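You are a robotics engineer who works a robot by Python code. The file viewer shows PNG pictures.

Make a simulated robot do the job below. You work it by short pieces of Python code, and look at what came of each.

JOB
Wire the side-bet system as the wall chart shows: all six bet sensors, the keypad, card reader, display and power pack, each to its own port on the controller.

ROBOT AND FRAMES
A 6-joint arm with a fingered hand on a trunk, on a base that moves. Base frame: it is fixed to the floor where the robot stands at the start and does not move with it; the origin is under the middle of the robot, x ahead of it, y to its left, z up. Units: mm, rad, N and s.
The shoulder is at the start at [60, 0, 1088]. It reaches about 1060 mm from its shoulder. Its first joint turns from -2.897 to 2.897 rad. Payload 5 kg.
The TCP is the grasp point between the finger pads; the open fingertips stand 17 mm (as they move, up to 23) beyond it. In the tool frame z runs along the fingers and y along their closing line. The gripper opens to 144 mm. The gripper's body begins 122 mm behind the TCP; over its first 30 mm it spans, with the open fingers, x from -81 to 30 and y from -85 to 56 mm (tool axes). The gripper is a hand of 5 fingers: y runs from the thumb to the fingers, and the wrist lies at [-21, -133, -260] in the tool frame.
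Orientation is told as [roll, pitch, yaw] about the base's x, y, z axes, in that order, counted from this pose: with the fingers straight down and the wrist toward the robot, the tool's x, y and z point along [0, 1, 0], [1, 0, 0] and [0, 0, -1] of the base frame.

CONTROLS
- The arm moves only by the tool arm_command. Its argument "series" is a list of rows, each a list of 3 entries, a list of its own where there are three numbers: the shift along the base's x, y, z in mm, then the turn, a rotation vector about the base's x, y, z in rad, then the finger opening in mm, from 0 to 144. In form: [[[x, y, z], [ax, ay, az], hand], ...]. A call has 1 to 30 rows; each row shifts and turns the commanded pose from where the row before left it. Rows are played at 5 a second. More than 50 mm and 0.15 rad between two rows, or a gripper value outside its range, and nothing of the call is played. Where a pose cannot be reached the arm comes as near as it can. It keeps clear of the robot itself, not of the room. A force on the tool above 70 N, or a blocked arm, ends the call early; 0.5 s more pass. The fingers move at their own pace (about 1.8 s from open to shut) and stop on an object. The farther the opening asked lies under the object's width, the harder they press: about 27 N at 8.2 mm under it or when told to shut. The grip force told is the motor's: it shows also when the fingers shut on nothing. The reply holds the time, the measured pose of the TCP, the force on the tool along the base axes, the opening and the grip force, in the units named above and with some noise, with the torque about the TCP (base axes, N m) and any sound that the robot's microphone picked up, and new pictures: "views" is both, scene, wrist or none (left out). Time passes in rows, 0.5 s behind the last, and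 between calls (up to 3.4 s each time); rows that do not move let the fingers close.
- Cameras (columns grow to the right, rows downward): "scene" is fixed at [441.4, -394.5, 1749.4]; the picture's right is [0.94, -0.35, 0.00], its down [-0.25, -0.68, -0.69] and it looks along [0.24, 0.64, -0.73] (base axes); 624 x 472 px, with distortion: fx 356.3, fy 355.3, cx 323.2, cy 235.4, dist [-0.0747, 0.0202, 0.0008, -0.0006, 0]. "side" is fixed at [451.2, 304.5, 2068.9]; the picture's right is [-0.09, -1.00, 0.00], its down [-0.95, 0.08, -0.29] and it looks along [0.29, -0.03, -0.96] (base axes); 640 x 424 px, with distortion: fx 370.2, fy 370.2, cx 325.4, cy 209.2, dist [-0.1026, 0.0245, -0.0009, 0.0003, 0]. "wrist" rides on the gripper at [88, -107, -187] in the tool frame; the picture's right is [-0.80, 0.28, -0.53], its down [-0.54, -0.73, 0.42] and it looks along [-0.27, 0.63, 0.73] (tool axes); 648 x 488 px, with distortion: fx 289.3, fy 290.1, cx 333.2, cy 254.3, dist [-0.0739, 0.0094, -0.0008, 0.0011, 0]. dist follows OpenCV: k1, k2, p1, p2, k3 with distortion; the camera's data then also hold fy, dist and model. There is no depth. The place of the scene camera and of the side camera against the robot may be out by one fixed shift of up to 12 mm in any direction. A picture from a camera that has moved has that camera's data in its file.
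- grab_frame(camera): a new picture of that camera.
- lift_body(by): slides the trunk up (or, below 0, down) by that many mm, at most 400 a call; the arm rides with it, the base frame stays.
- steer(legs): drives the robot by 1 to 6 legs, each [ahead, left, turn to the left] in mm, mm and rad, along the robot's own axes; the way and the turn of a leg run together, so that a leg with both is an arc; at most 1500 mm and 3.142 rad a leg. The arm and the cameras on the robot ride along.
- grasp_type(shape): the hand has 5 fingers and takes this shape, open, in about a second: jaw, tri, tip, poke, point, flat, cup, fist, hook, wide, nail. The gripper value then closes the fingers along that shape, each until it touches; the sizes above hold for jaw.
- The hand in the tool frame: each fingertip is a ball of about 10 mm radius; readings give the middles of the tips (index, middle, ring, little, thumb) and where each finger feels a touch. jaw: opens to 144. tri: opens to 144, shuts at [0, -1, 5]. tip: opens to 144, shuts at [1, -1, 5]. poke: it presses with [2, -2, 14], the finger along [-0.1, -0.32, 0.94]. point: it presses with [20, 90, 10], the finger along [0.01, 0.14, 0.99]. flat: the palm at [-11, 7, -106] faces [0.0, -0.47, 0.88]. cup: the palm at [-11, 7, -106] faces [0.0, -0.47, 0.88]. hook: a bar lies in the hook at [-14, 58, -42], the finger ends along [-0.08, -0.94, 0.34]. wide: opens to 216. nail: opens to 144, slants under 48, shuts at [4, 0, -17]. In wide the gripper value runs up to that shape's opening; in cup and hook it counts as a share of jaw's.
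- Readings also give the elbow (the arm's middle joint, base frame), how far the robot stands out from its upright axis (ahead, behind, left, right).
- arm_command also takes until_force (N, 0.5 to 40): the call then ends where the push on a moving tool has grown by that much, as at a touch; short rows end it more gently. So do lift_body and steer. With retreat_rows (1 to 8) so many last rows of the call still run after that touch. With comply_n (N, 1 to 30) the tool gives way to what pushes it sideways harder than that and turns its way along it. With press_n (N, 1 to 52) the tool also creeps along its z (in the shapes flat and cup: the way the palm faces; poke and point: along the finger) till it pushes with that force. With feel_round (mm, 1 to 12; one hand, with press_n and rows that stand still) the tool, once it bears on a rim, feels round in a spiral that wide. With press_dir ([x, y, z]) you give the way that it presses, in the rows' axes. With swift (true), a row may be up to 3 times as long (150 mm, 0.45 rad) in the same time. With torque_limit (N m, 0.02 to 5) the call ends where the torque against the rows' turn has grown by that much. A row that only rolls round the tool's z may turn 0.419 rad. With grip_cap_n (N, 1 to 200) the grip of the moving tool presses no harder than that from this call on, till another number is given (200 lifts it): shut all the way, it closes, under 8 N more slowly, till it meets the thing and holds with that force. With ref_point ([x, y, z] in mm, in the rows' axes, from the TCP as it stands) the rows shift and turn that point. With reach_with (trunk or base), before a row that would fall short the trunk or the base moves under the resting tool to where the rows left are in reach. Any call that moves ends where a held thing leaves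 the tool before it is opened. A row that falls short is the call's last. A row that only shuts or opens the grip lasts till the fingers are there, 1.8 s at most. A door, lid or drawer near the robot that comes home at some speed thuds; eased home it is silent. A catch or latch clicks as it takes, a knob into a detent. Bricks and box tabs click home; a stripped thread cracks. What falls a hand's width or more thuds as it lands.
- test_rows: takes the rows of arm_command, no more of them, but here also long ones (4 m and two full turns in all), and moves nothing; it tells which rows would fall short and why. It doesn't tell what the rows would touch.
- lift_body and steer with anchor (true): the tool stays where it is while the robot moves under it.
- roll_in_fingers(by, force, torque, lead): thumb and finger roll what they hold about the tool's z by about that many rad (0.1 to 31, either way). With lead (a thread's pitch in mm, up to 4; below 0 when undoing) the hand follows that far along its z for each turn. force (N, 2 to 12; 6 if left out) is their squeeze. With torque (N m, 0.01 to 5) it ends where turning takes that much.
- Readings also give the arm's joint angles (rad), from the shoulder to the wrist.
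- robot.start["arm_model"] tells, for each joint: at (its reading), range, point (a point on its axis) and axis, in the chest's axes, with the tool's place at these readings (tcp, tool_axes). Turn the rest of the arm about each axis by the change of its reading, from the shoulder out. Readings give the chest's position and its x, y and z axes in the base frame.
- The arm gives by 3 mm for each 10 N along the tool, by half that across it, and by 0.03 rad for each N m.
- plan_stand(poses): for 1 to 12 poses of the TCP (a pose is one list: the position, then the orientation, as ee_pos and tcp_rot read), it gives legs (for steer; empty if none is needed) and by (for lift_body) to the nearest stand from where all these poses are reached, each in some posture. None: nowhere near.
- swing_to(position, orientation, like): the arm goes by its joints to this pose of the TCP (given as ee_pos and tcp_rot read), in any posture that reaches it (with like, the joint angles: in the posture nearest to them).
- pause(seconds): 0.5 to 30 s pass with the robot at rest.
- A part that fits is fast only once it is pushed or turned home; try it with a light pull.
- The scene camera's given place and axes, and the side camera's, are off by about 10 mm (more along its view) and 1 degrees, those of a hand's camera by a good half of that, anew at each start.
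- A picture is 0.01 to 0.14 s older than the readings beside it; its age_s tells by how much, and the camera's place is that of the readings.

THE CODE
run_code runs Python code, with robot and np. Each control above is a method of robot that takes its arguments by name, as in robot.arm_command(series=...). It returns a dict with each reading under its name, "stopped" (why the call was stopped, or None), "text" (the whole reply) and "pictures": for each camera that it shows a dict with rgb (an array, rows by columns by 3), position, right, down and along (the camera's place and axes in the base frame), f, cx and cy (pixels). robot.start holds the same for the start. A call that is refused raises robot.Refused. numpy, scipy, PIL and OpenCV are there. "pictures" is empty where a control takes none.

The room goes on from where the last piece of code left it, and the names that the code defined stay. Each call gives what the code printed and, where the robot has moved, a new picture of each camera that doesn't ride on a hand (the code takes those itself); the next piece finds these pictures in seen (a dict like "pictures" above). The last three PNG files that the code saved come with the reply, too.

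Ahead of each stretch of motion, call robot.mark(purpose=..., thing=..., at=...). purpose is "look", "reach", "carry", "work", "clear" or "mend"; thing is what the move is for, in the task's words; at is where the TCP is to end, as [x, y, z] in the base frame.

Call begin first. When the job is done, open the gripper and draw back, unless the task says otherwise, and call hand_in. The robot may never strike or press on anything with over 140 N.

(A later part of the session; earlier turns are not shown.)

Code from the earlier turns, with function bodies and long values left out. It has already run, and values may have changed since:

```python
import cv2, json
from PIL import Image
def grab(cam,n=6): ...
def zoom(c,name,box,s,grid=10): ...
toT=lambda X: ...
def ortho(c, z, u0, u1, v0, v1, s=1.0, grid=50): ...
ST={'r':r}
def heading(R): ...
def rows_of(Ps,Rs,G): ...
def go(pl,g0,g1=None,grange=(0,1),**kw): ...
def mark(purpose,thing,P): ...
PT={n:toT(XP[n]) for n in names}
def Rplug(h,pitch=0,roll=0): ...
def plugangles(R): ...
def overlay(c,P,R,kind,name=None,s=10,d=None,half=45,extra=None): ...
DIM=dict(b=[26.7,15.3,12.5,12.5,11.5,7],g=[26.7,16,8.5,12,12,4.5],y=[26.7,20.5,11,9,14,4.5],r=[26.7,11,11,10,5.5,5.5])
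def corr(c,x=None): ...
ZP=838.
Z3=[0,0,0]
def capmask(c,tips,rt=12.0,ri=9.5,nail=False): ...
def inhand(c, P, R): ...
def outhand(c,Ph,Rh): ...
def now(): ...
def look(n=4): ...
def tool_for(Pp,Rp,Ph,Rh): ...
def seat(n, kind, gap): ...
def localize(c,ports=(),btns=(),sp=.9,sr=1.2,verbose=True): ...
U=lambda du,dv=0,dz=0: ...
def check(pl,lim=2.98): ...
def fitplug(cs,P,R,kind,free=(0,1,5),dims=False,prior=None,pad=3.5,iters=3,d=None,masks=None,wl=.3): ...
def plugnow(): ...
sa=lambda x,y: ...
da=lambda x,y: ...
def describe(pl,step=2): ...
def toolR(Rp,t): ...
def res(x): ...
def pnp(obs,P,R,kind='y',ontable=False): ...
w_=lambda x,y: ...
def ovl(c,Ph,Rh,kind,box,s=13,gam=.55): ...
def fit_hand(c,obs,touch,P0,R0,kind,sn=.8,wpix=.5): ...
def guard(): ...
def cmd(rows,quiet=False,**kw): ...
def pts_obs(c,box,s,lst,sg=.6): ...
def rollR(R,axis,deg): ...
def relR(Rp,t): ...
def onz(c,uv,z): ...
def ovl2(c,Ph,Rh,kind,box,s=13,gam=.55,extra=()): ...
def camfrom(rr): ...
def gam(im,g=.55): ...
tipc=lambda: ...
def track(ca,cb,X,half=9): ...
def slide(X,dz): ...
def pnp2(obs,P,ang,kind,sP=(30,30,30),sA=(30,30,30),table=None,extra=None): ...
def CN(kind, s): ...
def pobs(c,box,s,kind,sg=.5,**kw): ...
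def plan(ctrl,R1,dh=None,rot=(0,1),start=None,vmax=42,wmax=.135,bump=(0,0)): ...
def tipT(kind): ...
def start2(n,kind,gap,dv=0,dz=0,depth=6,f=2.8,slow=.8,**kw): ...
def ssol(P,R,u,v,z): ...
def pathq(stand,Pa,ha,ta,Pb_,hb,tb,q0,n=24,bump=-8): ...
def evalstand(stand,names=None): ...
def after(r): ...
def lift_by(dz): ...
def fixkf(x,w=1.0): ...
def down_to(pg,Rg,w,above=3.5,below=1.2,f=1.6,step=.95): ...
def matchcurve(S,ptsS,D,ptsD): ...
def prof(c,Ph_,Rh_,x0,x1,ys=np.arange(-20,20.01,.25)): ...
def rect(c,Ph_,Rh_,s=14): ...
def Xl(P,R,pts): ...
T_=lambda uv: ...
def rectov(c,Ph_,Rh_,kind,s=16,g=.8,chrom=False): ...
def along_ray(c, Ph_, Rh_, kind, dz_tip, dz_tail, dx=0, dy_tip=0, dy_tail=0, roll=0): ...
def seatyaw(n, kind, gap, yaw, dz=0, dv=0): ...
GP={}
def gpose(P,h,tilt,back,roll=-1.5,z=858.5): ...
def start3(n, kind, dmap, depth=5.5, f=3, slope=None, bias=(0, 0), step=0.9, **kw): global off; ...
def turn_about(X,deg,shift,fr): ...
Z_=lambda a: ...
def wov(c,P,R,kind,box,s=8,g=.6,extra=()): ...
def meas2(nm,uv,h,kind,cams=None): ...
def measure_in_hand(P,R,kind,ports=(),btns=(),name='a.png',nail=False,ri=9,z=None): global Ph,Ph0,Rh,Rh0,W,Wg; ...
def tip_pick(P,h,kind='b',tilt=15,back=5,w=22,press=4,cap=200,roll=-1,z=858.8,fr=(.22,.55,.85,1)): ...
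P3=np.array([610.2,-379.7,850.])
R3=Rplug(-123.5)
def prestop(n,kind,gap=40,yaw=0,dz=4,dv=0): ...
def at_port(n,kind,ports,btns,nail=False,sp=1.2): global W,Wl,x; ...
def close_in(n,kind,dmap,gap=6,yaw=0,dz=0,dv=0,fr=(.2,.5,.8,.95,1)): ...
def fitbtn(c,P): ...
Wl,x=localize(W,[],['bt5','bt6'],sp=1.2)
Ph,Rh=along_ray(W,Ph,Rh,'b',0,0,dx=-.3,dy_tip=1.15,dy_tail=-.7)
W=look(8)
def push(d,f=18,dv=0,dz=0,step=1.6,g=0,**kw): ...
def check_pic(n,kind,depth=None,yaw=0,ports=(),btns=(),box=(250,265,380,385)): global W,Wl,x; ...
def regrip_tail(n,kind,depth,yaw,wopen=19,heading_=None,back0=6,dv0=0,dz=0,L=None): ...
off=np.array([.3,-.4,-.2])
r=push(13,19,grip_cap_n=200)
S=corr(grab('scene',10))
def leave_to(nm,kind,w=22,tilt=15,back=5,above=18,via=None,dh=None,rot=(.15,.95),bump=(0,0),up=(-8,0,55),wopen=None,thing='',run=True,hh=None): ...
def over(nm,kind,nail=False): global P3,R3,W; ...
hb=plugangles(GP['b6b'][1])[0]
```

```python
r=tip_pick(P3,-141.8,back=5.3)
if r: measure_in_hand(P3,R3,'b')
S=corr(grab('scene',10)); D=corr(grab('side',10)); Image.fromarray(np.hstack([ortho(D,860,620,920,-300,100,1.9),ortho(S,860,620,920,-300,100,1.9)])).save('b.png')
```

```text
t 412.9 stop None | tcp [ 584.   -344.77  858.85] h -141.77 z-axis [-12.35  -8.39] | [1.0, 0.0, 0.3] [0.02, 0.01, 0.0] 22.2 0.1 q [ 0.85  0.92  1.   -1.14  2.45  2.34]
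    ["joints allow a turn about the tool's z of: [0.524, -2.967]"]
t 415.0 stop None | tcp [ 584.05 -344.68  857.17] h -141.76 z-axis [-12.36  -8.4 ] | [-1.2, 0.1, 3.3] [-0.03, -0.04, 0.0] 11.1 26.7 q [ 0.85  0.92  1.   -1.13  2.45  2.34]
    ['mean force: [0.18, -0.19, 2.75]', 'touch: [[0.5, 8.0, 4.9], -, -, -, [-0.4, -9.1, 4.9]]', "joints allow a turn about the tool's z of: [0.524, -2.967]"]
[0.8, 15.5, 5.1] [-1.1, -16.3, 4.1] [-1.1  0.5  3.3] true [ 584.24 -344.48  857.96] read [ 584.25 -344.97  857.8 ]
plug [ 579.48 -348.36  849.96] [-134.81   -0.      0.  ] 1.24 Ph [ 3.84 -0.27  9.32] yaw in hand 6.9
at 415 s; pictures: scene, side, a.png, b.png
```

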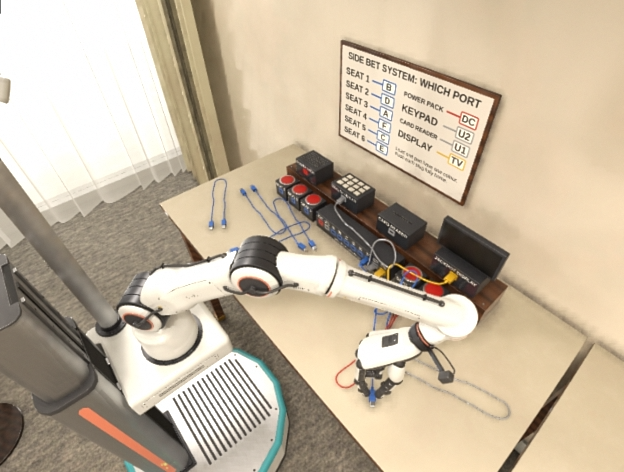

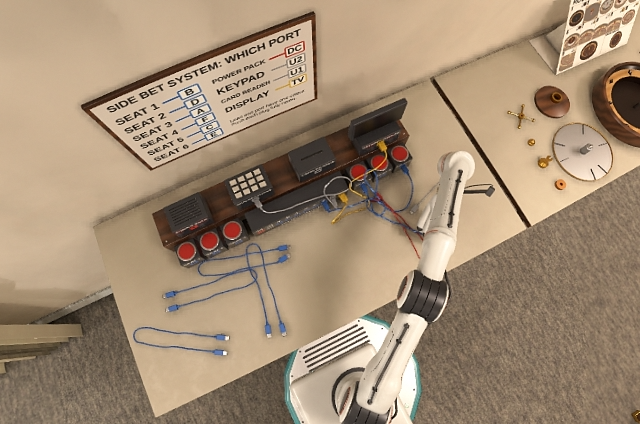

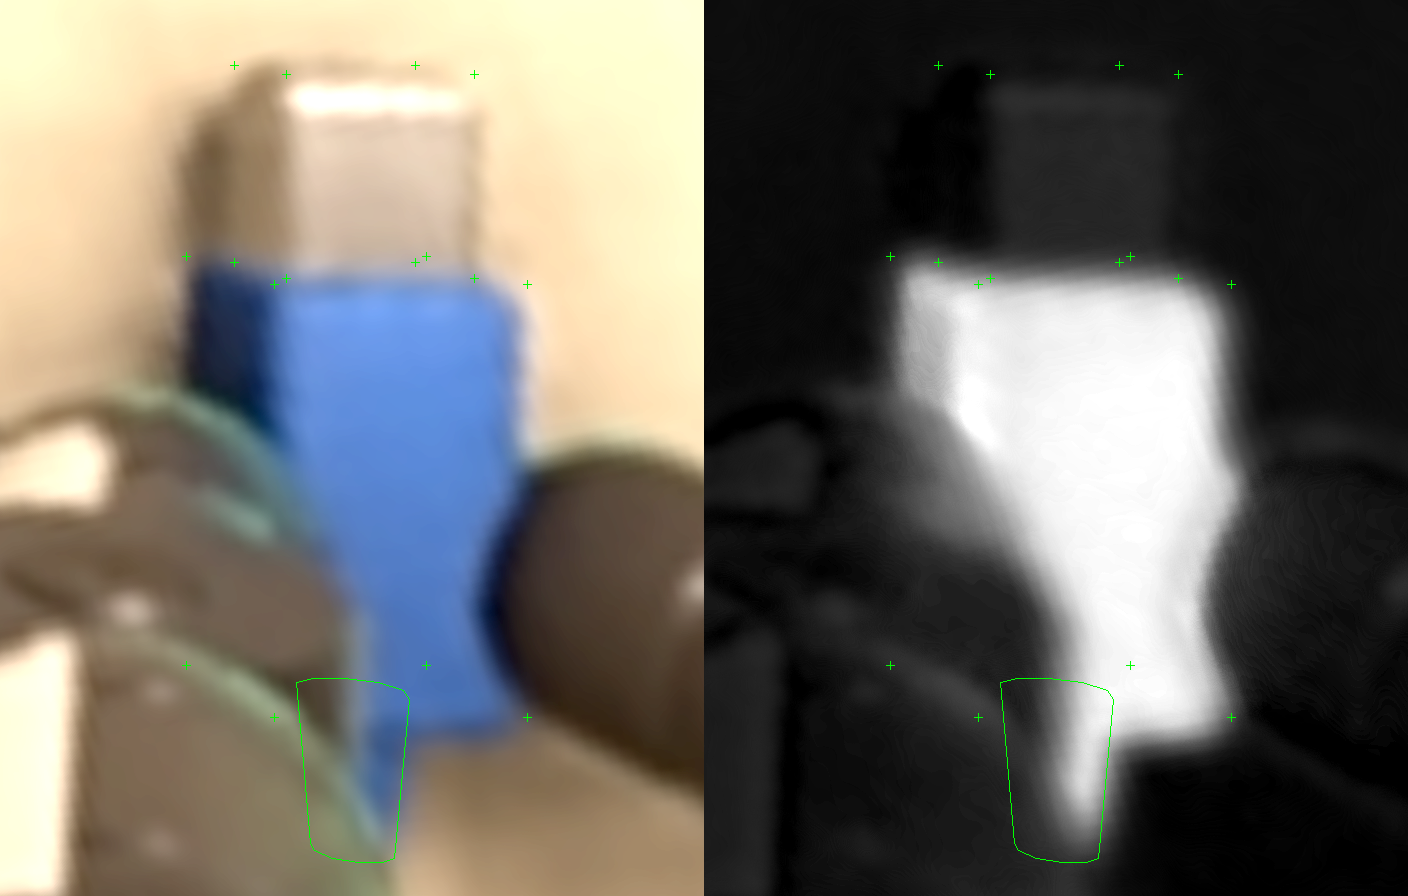

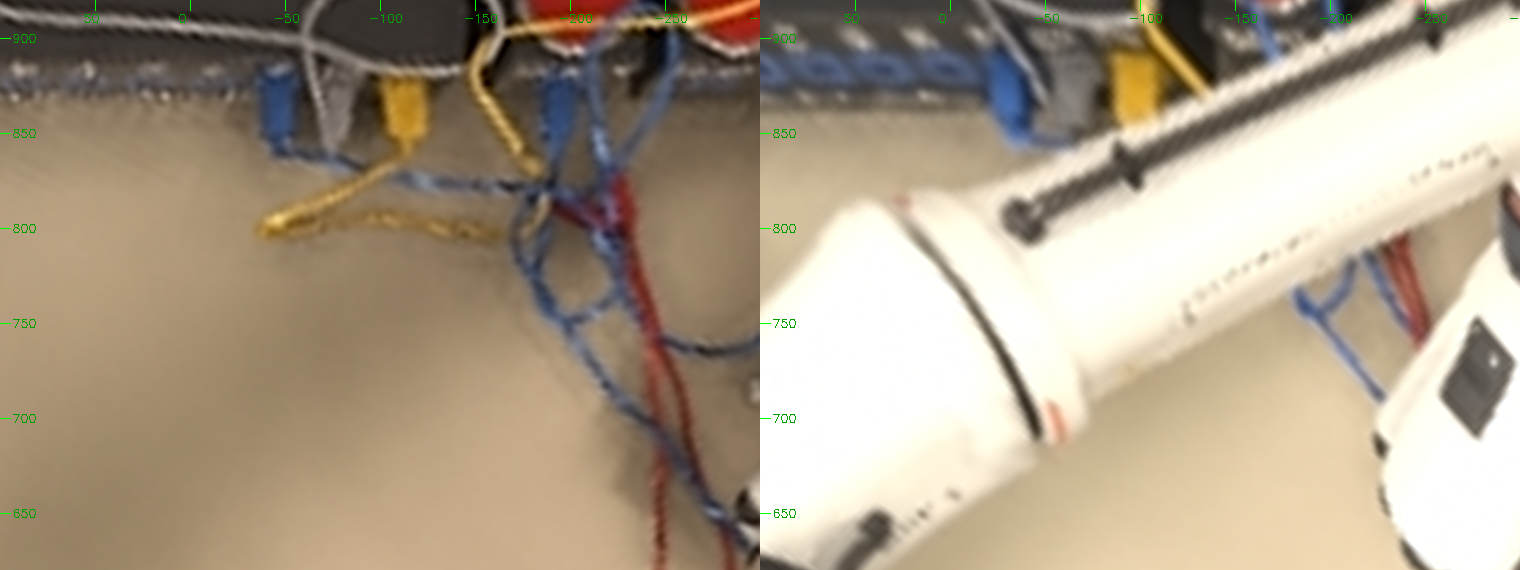

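```python
Ph,Rh=along_ray(W,Ph,Rh,'b',-.55,-.55,dy_tail=-.4)
pt,Rt=prestop('E','b',62,2,22,6); p,R=now(); print(pt,heading(Rt))
pl=plan([p+[0,0,45],[620,-230,930],[670,-40,925],pt+[-45,3,5],pt],Rt,dh=heading(Rt)-heading(R),rot=(.06,.95),wmax=.14)
if check(pl):
    mark('carry','seat 6 lead plug to port E',tool_for(seat('E','b',-12.5),Rplug(0),Ph,Rh)[0])
    r=go(pl,0); at_port('E','b',['CR','E','D','C'],[]); print(toT(r['wrist_force']))
```

```text
[777.74  -3.58 908.99] -5.455546735718175
rows 20 maxerr 0.0 max dq 0.12 qmax [ 0.85  0.92  2.18 -1.09  2.48  2.34] qmin [-0.03  0.05  1.   -1.19  1.14  2.02] end [-0.03  0.12  2.11 -1.19  1.14  2.02]
t 419.7 stop None | tcp [777.86  -2.9  908.96] h -5.35 z-axis [14.78 -2.5 ] | [-0.2, -0.3, -0.9] [0.01, -0.02, 0.01] 13.4 12.5 q [-0.03  0.12  2.11 -1.19  1.14  2.01]
    ['touch: [[1.6, 8.4, 4.8], -, -, -, [1.8, -7.9, 4.5]]', "joints allow a turn about the tool's z of: [2.443, -1.047]"]
loc [-0.61  1.27  0.71 -0.02 -0.07  0.11] {'CR': [-0.0, -0.0], 'E': [0.6, -0.3], 'D': [-0.3, 2.3], 'C': [0.2, 0.3]}
in-hand change by fit [ 1.91 -0.35 -0.  ] yaw -12.8 tip dy -6.08 2.2 [2.5, 15.1, 4.7] [2.1, -16.7, 3.5]
[-0.29 -0.21 -0.9 ]
at 420 s; pictures: scene, side, a.png, c.png
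```

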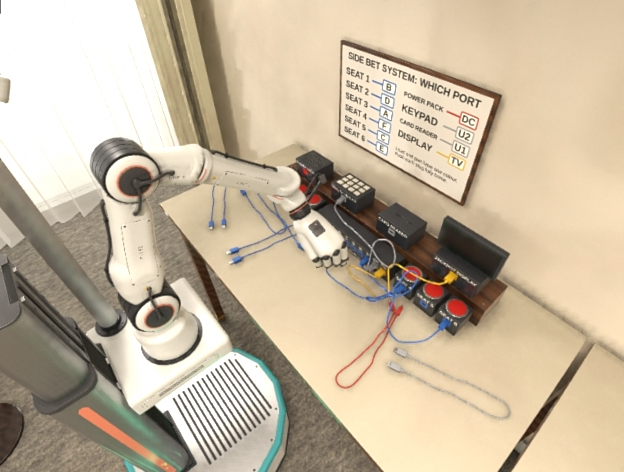

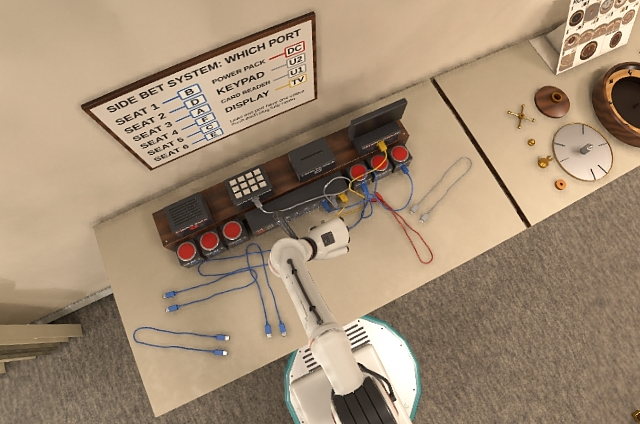

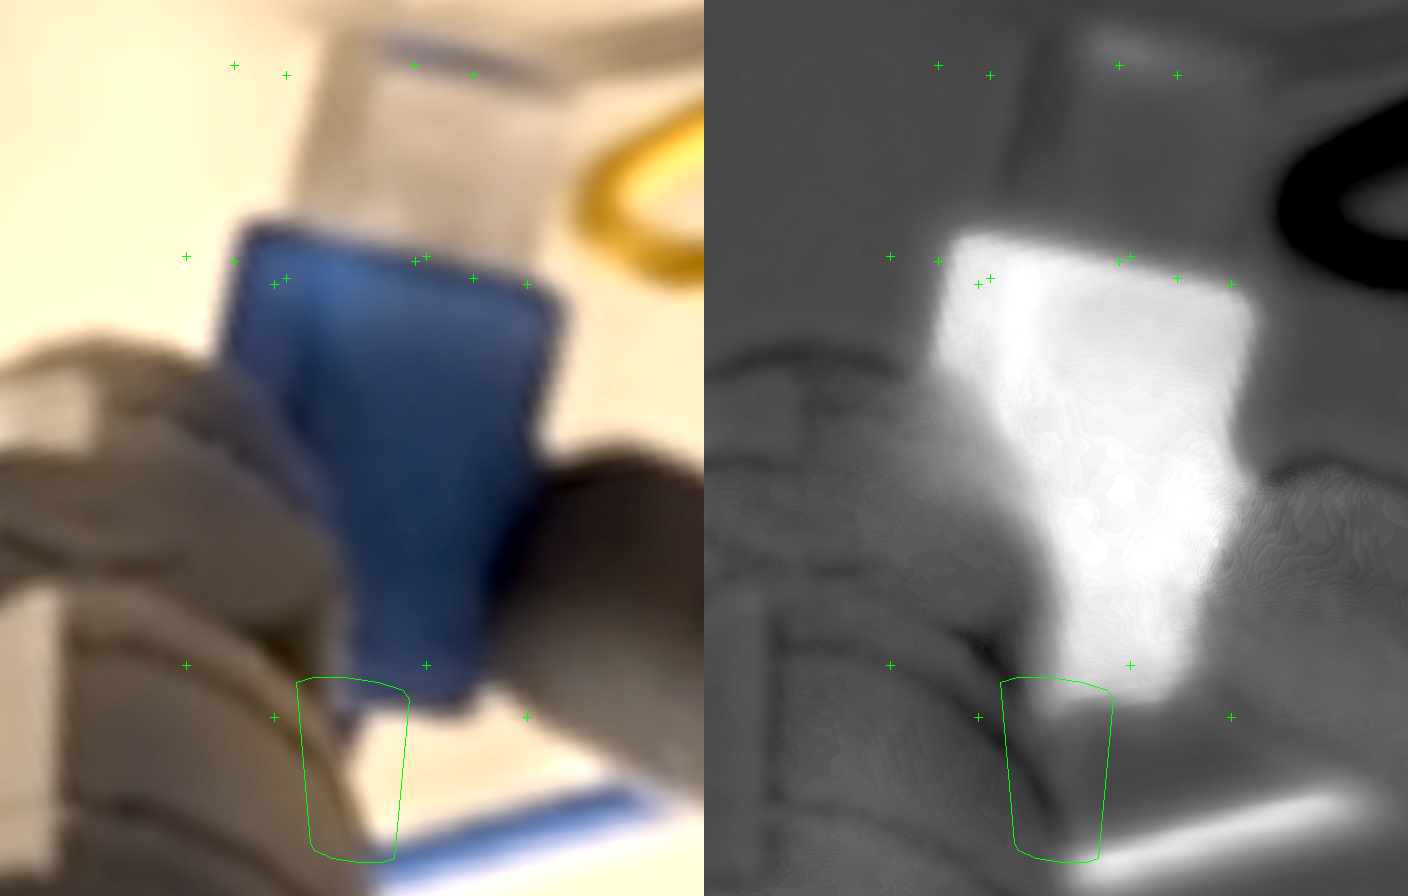

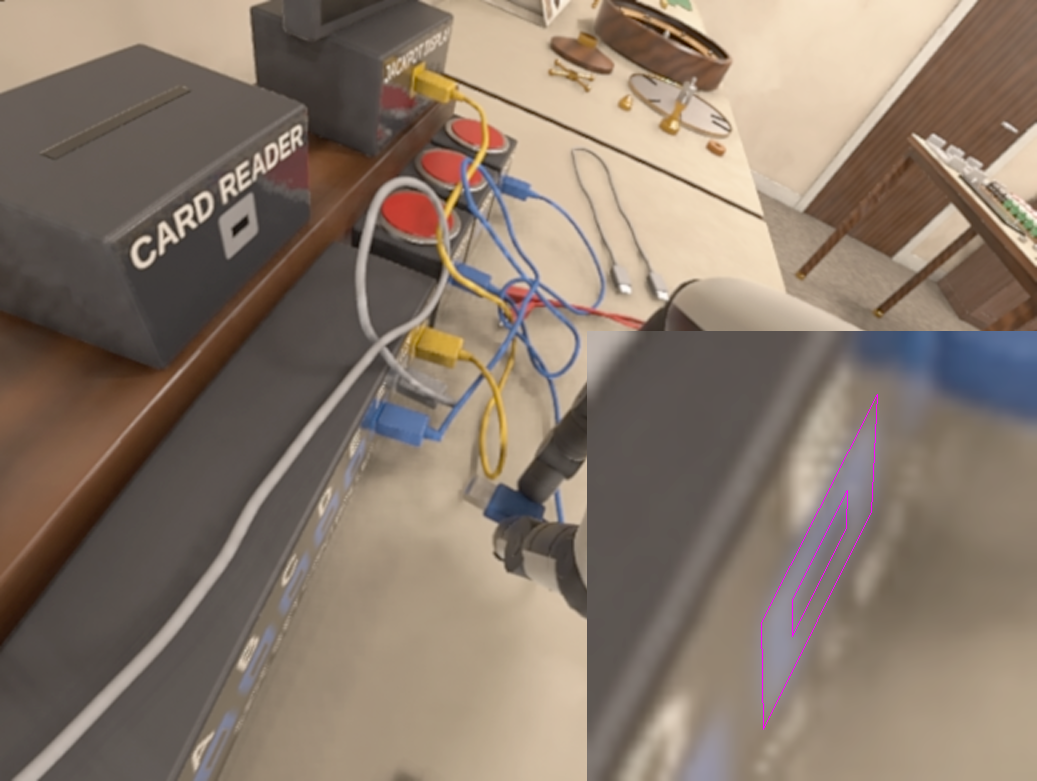

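```python
def refit(kind,guess=(0,0,0),nail=False,wl=.8):
    global Ph,Rh
    P0_,R0_=outhand(W,Ph,Rh); m=capmask(W,ST['r']['fingertips'],12,9,nail=nail)
    P_,R_,d_,e_=fitplug(W,P0_+R0_@[guess[0],guess[1],0],R0_@Rplug(guess[2]),kind,masks=[m],wl=wl); print('refit',(R0_.T@(P_-P0_)).round(2),plugangles(R0_.T@R_).round(1),round(e_,2))
    Ph,Rh=inhand(W,P_,R_); return rectov(W,Ph,Rh,kind)
Ph=Ph+Rh@[1.6,-.3,0]; Rh=Rh@Rplug(-11.5); a_=rectov(W,Ph,Rh,'b'); Image.fromarray(a_).save('b.png')
dmap=x[:3].copy(); r=close_in('E','b',dmap,gap=6.5,yaw=-4,dv=.5,fr=(.12,.35,.6,.8,.94,1))
at_port('E','b',['CR'],['bt4','bt5'],sp=1.3); print((tipT('b')+x[:3]-PT['E']).round(1))
```

```text
t 421.3 stop None | tcp [832.09  -8.49 885.48] h -0.06 z-axis [14.87 -1.07] | [-1.1, 0.5, 1.4] [0.0, 0.01, -0.02] 12.0 12.3 q [ 0.    0.26  1.99 -1.2   1.03  1.99]
    ['touch: [[1.4, 8.0, 5.3], -, -, -, [-0.1, -8.5, 4.3]]', "joints allow a turn about the tool's z of: [2.443, -0.873]"]
loc [-0.28 -0.41  0.44  0.04 -0.05 -0.1 ] {'CR': [0.0, -0.0], 'bt4': [0.6, 0.4], 'bt5': [0.0, 0.5]}
in-hand change by fit [-1.35  0.74 -0.  ] yaw 6.0 tip dy 3.45 1.76 [0.5, 14.5, 4.9] [-0.8, -17.4, 3.9]
[-6.6 -1.4 -1.4]
at 421 s; pictures: scene, side, b.png, a.png, c.png
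```

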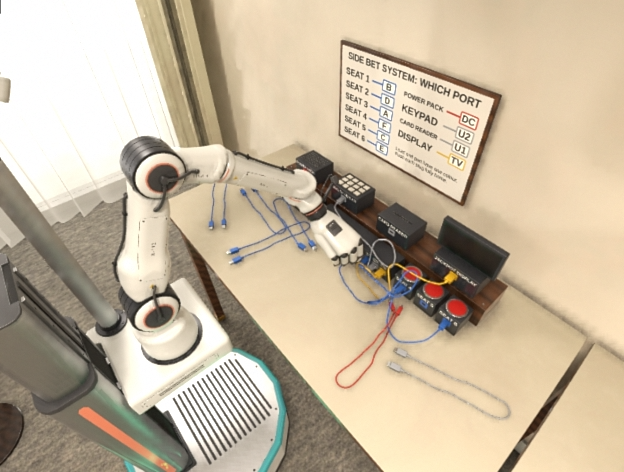

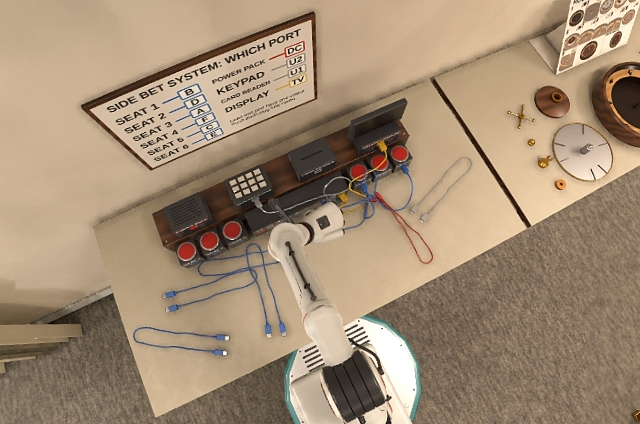

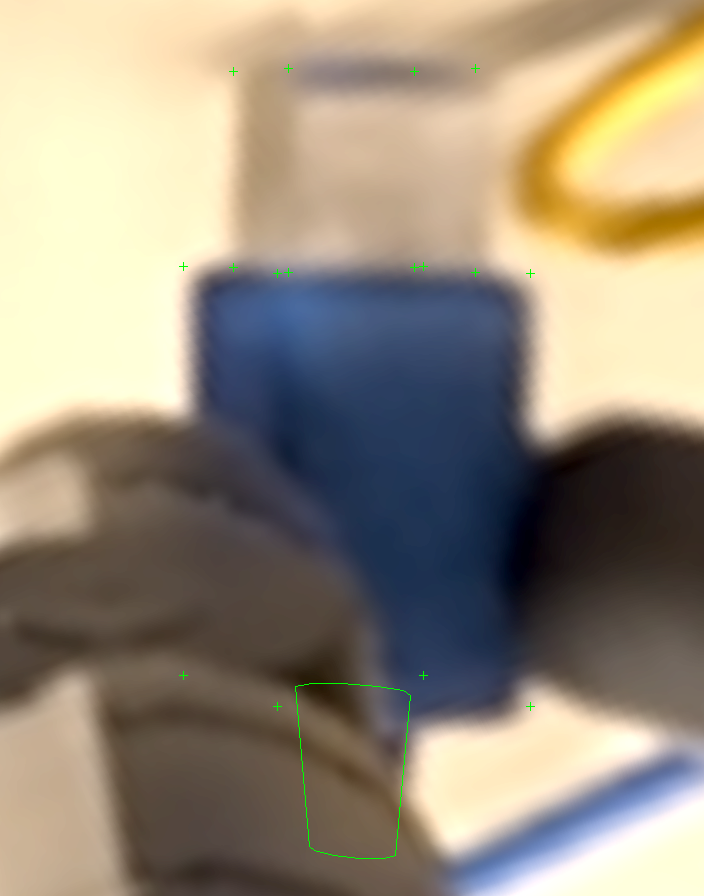

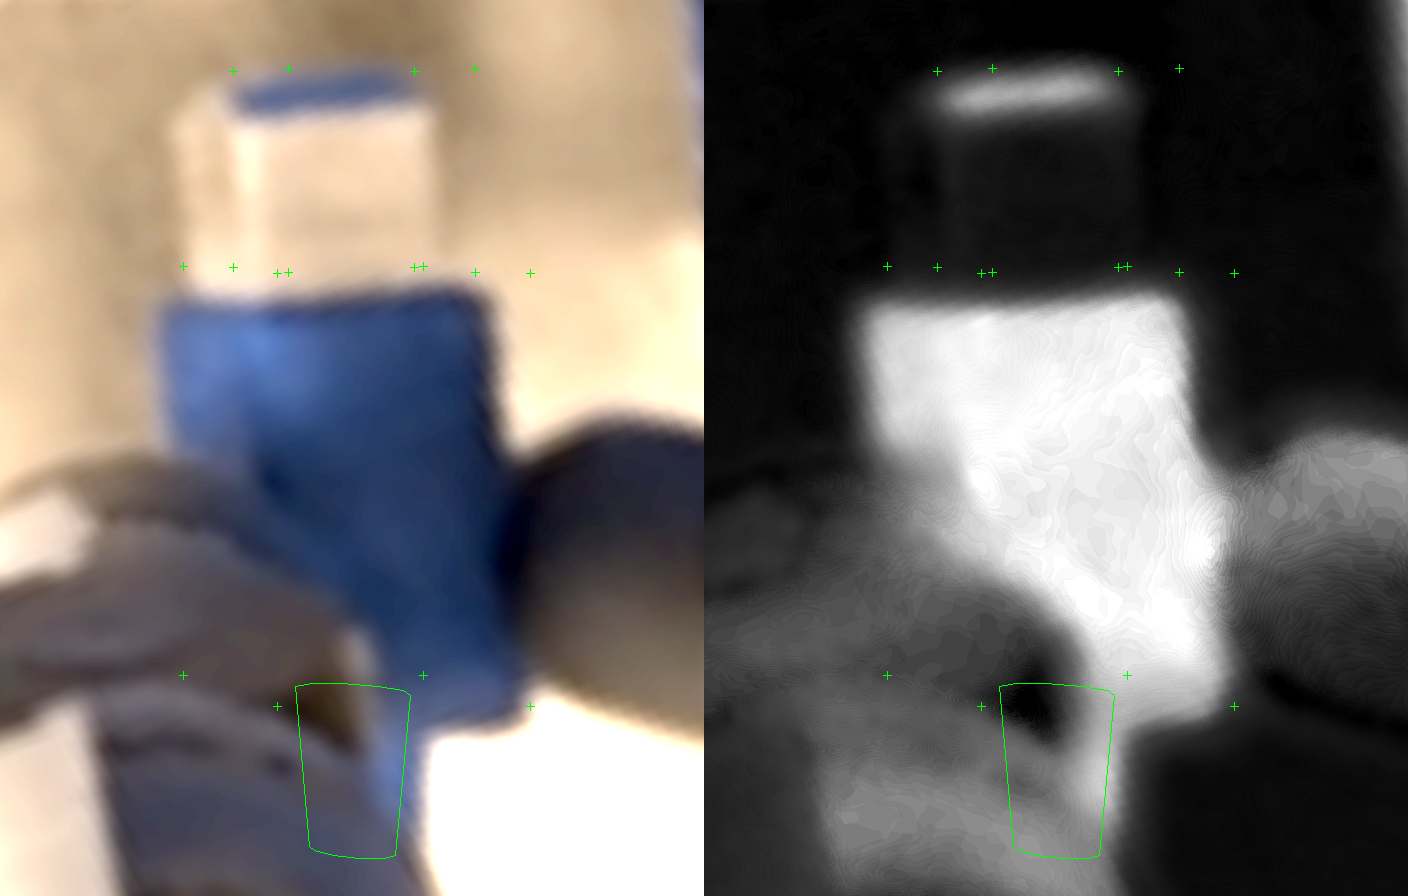

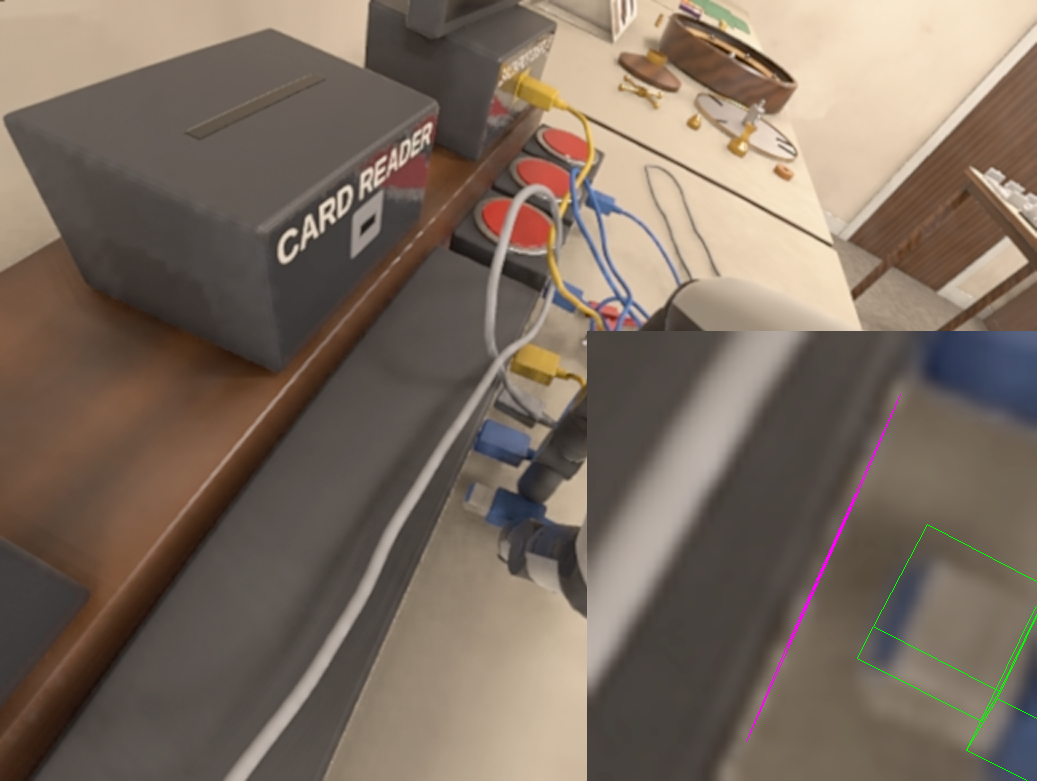

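```python
def start4(n,kind,dmap,yaw=-3,depth=5.5,f=3,bias=(0,0),step=.9,**kw):
    global off
    off=-np.array(dmap,float); Tk=tipT(kind); T=Tk+dmap; y0=plugangles(plugnow()[1])[0]; sl=np.tan(np.radians(yaw))*.5
    gap=PT[n][0]-T[0]; g1=min(gap,3.0); tgt=PT[n]+[-g1,-g1*sl+bias[0],bias[1]]; d=tgt-T; print('   tip-port',(T-PT[n]).round(1),'yaw %.1f'%y0,'first step',d.round(2))
    Ps,Rs=turn_about(Tk,yaw-y0,d*[0,1,1],[.6,1]); Ps[1,0]+=d[0]*.35; Ps[2,0]+=d[0]; rows=rows_of(Ps,Rs,[0]*3)
    k=int(np.ceil((g1+depth)/step)); rows+=[[U((g1+depth)/k,(g1+depth)/k*sl),Z3,0]]*k
    r=cmd(rows,until_force=f,**kw); print('   rows',len(rows),'force',toT(r['wrist_force']).round(1),'tip-port',(tipT(kind)+dmap-PT[n]).round(1),r['fingertips'][0],r['fingertips'][4]); return r
Ph,Rh=along_ray(W,Ph,Rh,'b',0,0,dx=-1.2,dy_tip=3.0,dy_tail=-.4)
mark('work','push seat 6 lead plug into port E',now()[0]+[22,0,0])
r=start4('E','b',x[:3],yaw=-3.5,depth=6,bias=(-.2,0))
check_pic('E','b',depth=2.5,yaw=0,ports=['CR'],btns=['bt4','bt5']); Image.fromarray(np.hstack([rectov(W,Ph,Rh,'b'),rectov(W,Ph,Rh,'b',chrom=True)])).save('a.png')
```

```text
tip-port [-7.6  1.6 -1.4] yaw 0.3 first step [ 4.6  -1.75  1.41]
t 424.2 stop stopped in row 12: the force on the tool changed by as much as was asked; the commanded pose now lies on the row's line, as far along as the tool got | tcp [841.91  -8.58 886.92] h -3.92 z-axis [14.75 -2.08] | [-0.9, -2.1, 0.1] [-0.07, -0.01, -0.09] 11.0 22.1 q [-0.01  0.3   1.92 -1.19  1.11  2.  ]
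    ['touch: [[3.6, 9.0, 5.8], -, -, -, [0.8, -7.3, 4.5]]', "joints allow a turn about the tool's z of: [2.443, -1.047]", "stopped in row 12: the force on the tool changed by as much as was asked; the commanded pose now lies on the row's line, as far along as the tool got"]
   rows 12 force [-1.6 -1.6  0.1] tip-port [ 2.2 -1.4  0.4] [3.4, 14.6, 5.8] [-0.5, -14.9, 4.6]
loc [-0.45  0.76  0.87  0.23  0.03 -0.56] {'CR': [-0.2, -0.3], 'bt4': [0.2, 0.2], 'bt5': [-0.2, 0.1]}
at 424 s; pictures: scene, side, c.png, a.png
```

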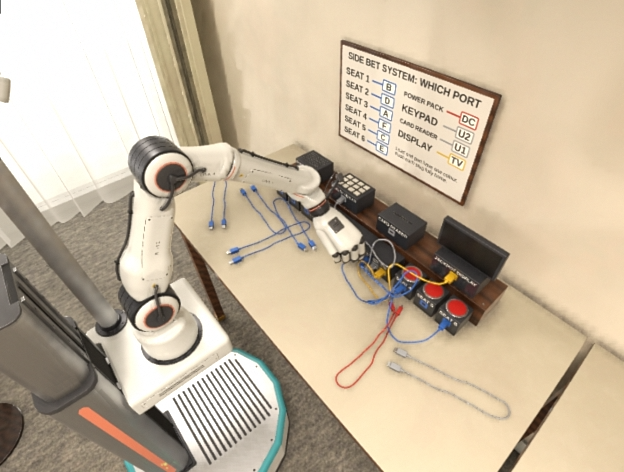

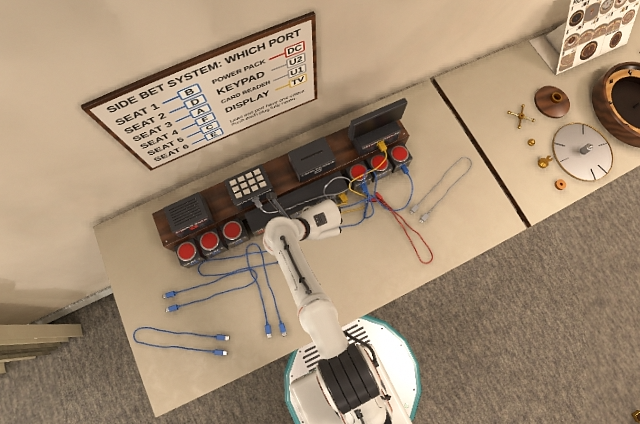

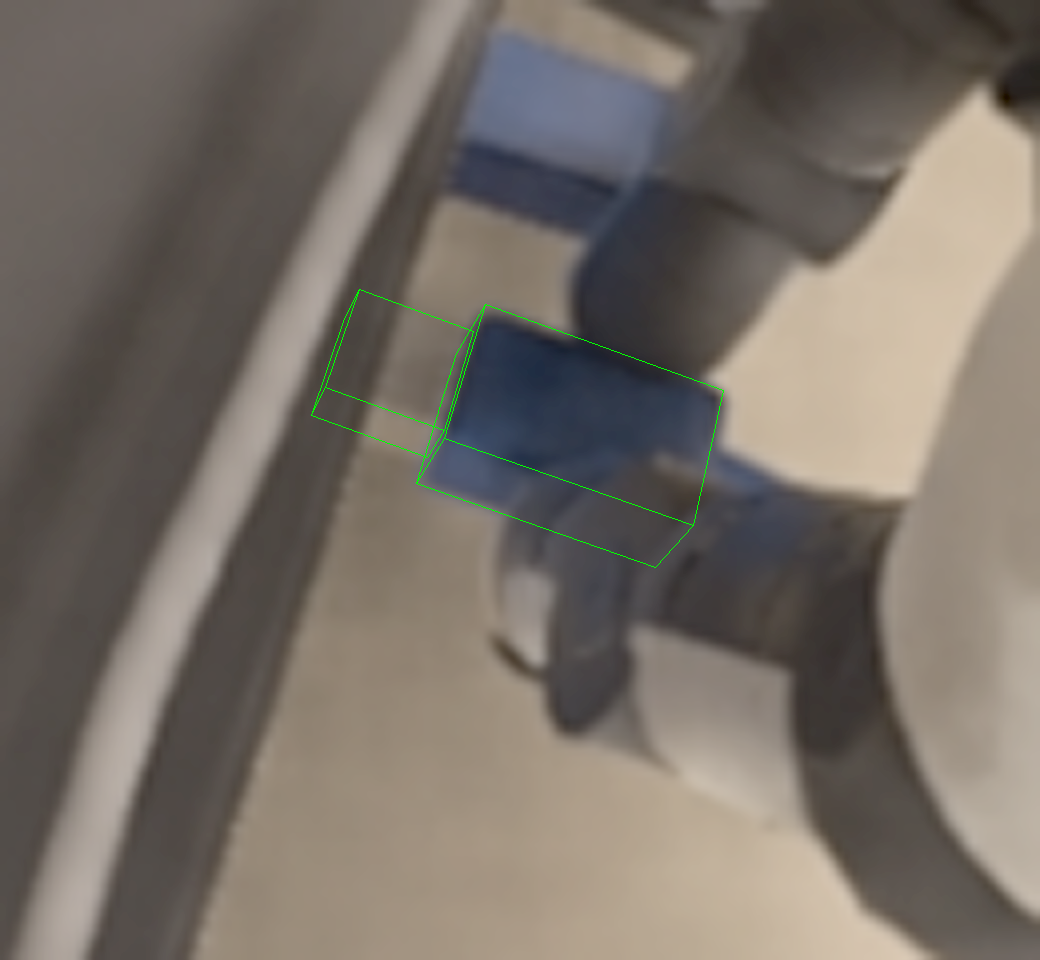

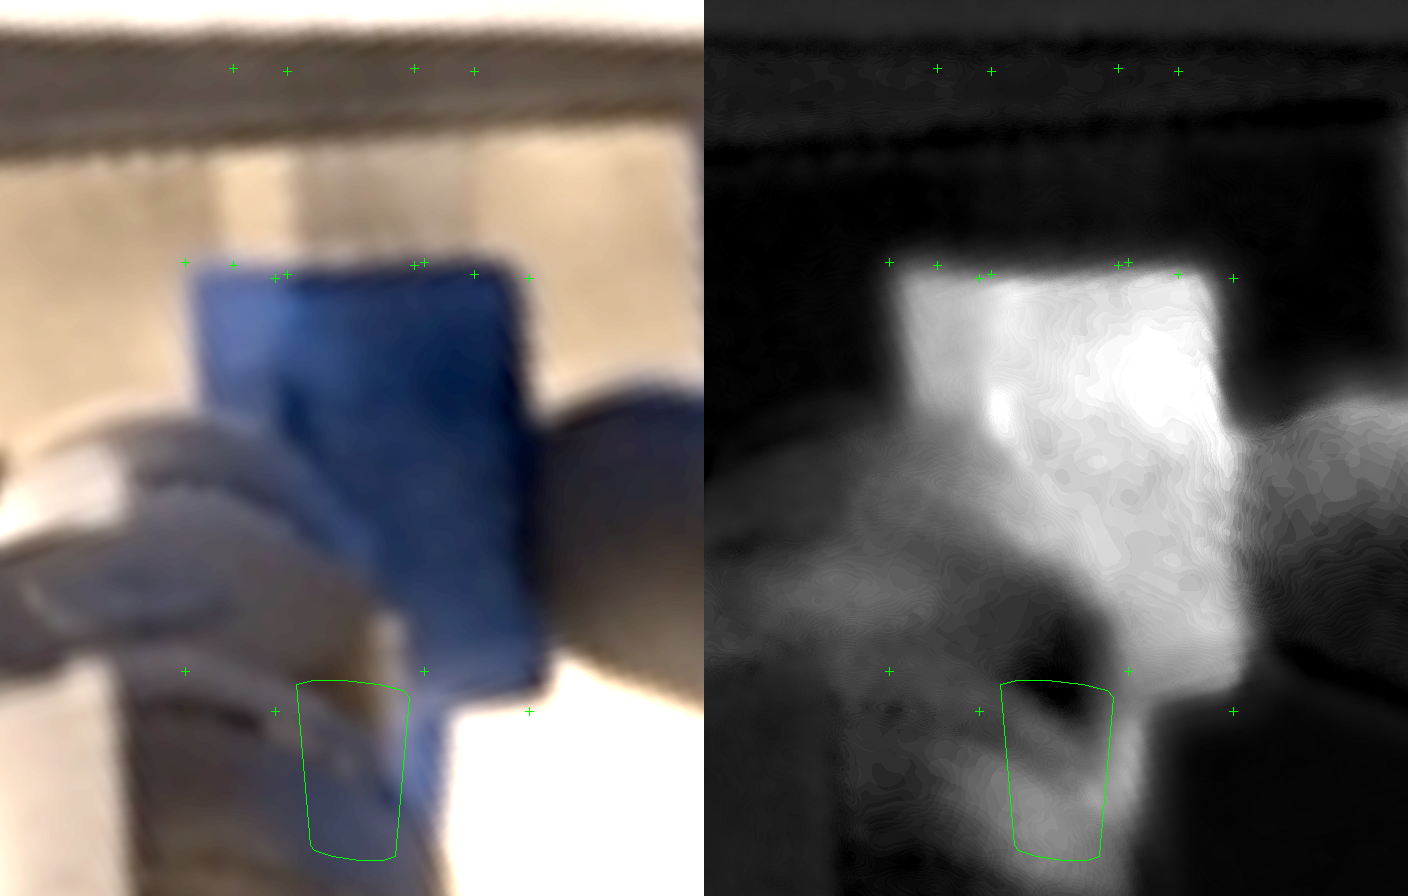

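```python
def push2(d,dv=1.5,dyaw=-3,f=20,step=1.7,dz=0,**kw):
    k=int(np.ceil(d/step)); p,R=now(); fr=np.arange(1,k+1)/k; f2=np.minimum(1,fr*2)
    Ps,Rs=turn_about(p+R@[1,0,5],dyaw,[0,dv,dz],f2); Ps[1:,0]+=d*fr
    r=cmd(rows_of(Ps,Rs,[0]*(k+1)),until_force=f,**kw); print('   force',toT(r['wrist_force']).round(1),r['fingertips'][0],r['fingertips'][4],'SNAP' if 'snap' in r['text'] else ''); return r
r=push2(17.5,dv=1.6,dyaw=-3,dz=-.4)
check_pic('E','b',depth=11.3,yaw=0,ports=['CR'],btns=['bt4','bt5'])
```

```text
t 426.8 stop None | tcp [859.    -6.93 886.38] h -6.93 z-axis [14.61 -2.84] | [-11.5, -7.6, 3.5] [-0.1, 0.01, -0.13] 8.9 26.9 q [-0.02  0.36  1.84 -1.18  1.17  1.98]
    ['touch: [[0.3, 10.2, 6.0], -, -, -, [-1.5, -6.1, 4.2]]', "joints allow a turn about the tool's z of: [2.269, -1.222]", 'heard: snap']
   force [-13.5  -3.    3.5] [0.9, 16.5, 6.3] [-3.3, -14.0, 2.6] SNAP
loc [-1.69 -0.4   0.14  0.08 -0.06 -0.14] {'CR': [0.0, -0.0], 'bt4': [0.7, 0.9], 'bt5': [0.2, 0.8]}
at 427 s; pictures: scene, side, c.png
```

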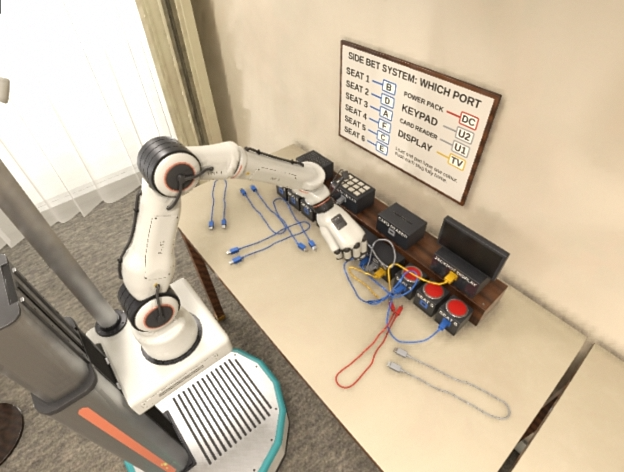

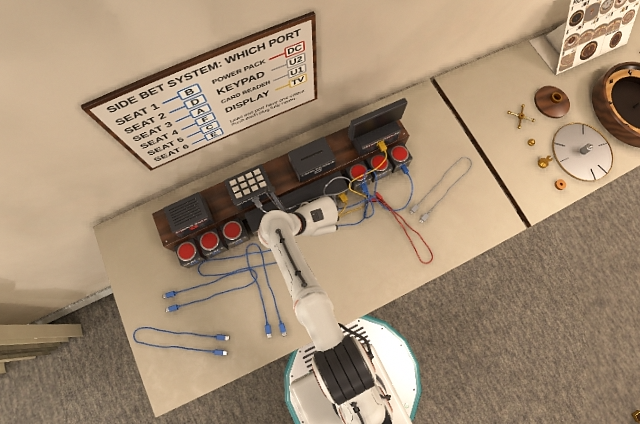

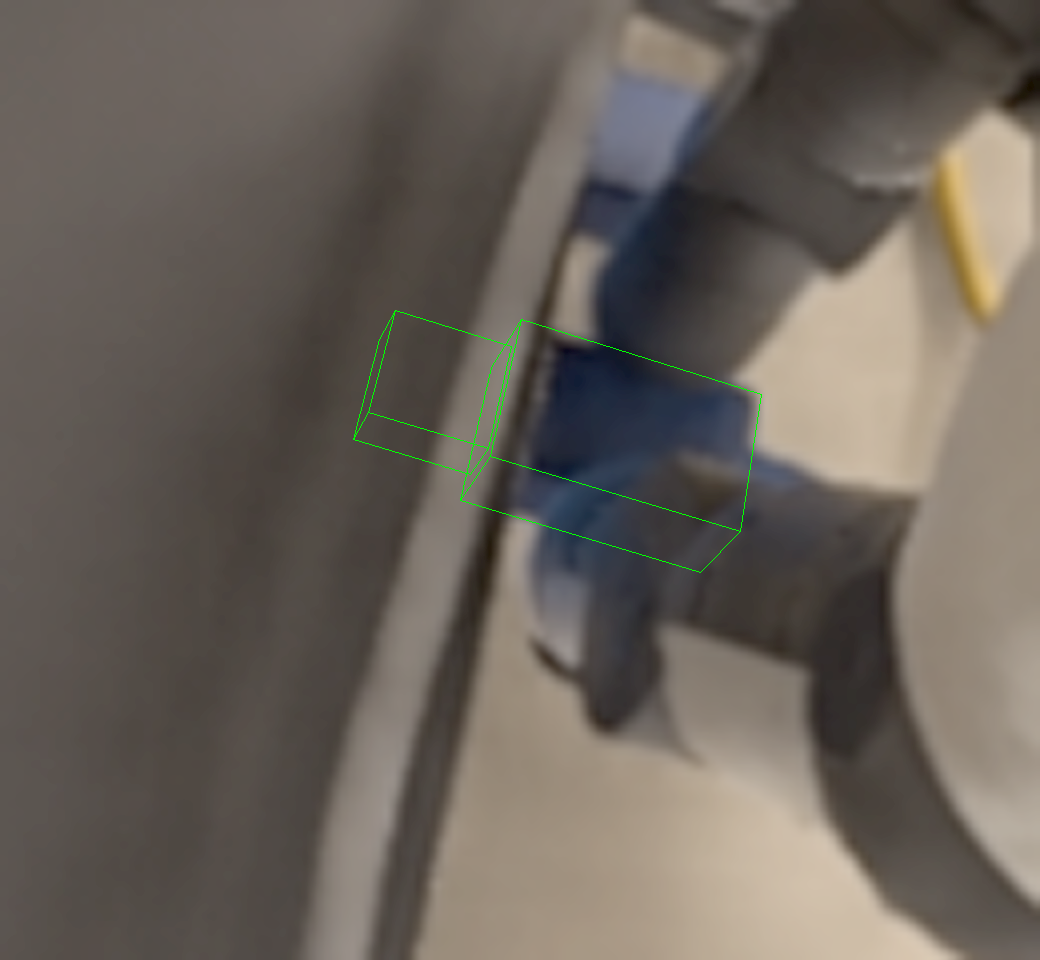

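```python
S=corr(grab('scene',20)); D=corr(grab('side',20)); W=look(12); Wl,x=localize(W,['CR'],['bt4','bt5'])
Image.fromarray(np.hstack([ortho(D,850,700,900,-330,-130,3.5),ortho(S,850,700,900,-330,-130,3.5)])).save('a.png')
zoom(gam(S['rgb'],.9),'b.png',(365,280,425,345),16)
Image.fromarray(cv2.resize(gam(W['rgb'][80:260,300:480],.8),None,fx=5.5,fy=5.5,interpolation=cv2.INTER_CUBIC)).save('c.png')
```

```text
loc [-1.71 -0.24 -0.06  0.91 -0.08 -1.15] {'CR': [-0.0, -0.4], 'bt4': [0.7, 0.6], 'bt5': [0.1, 0.4]}
at 427 s; pictures: a.png, b.png, c.png
```

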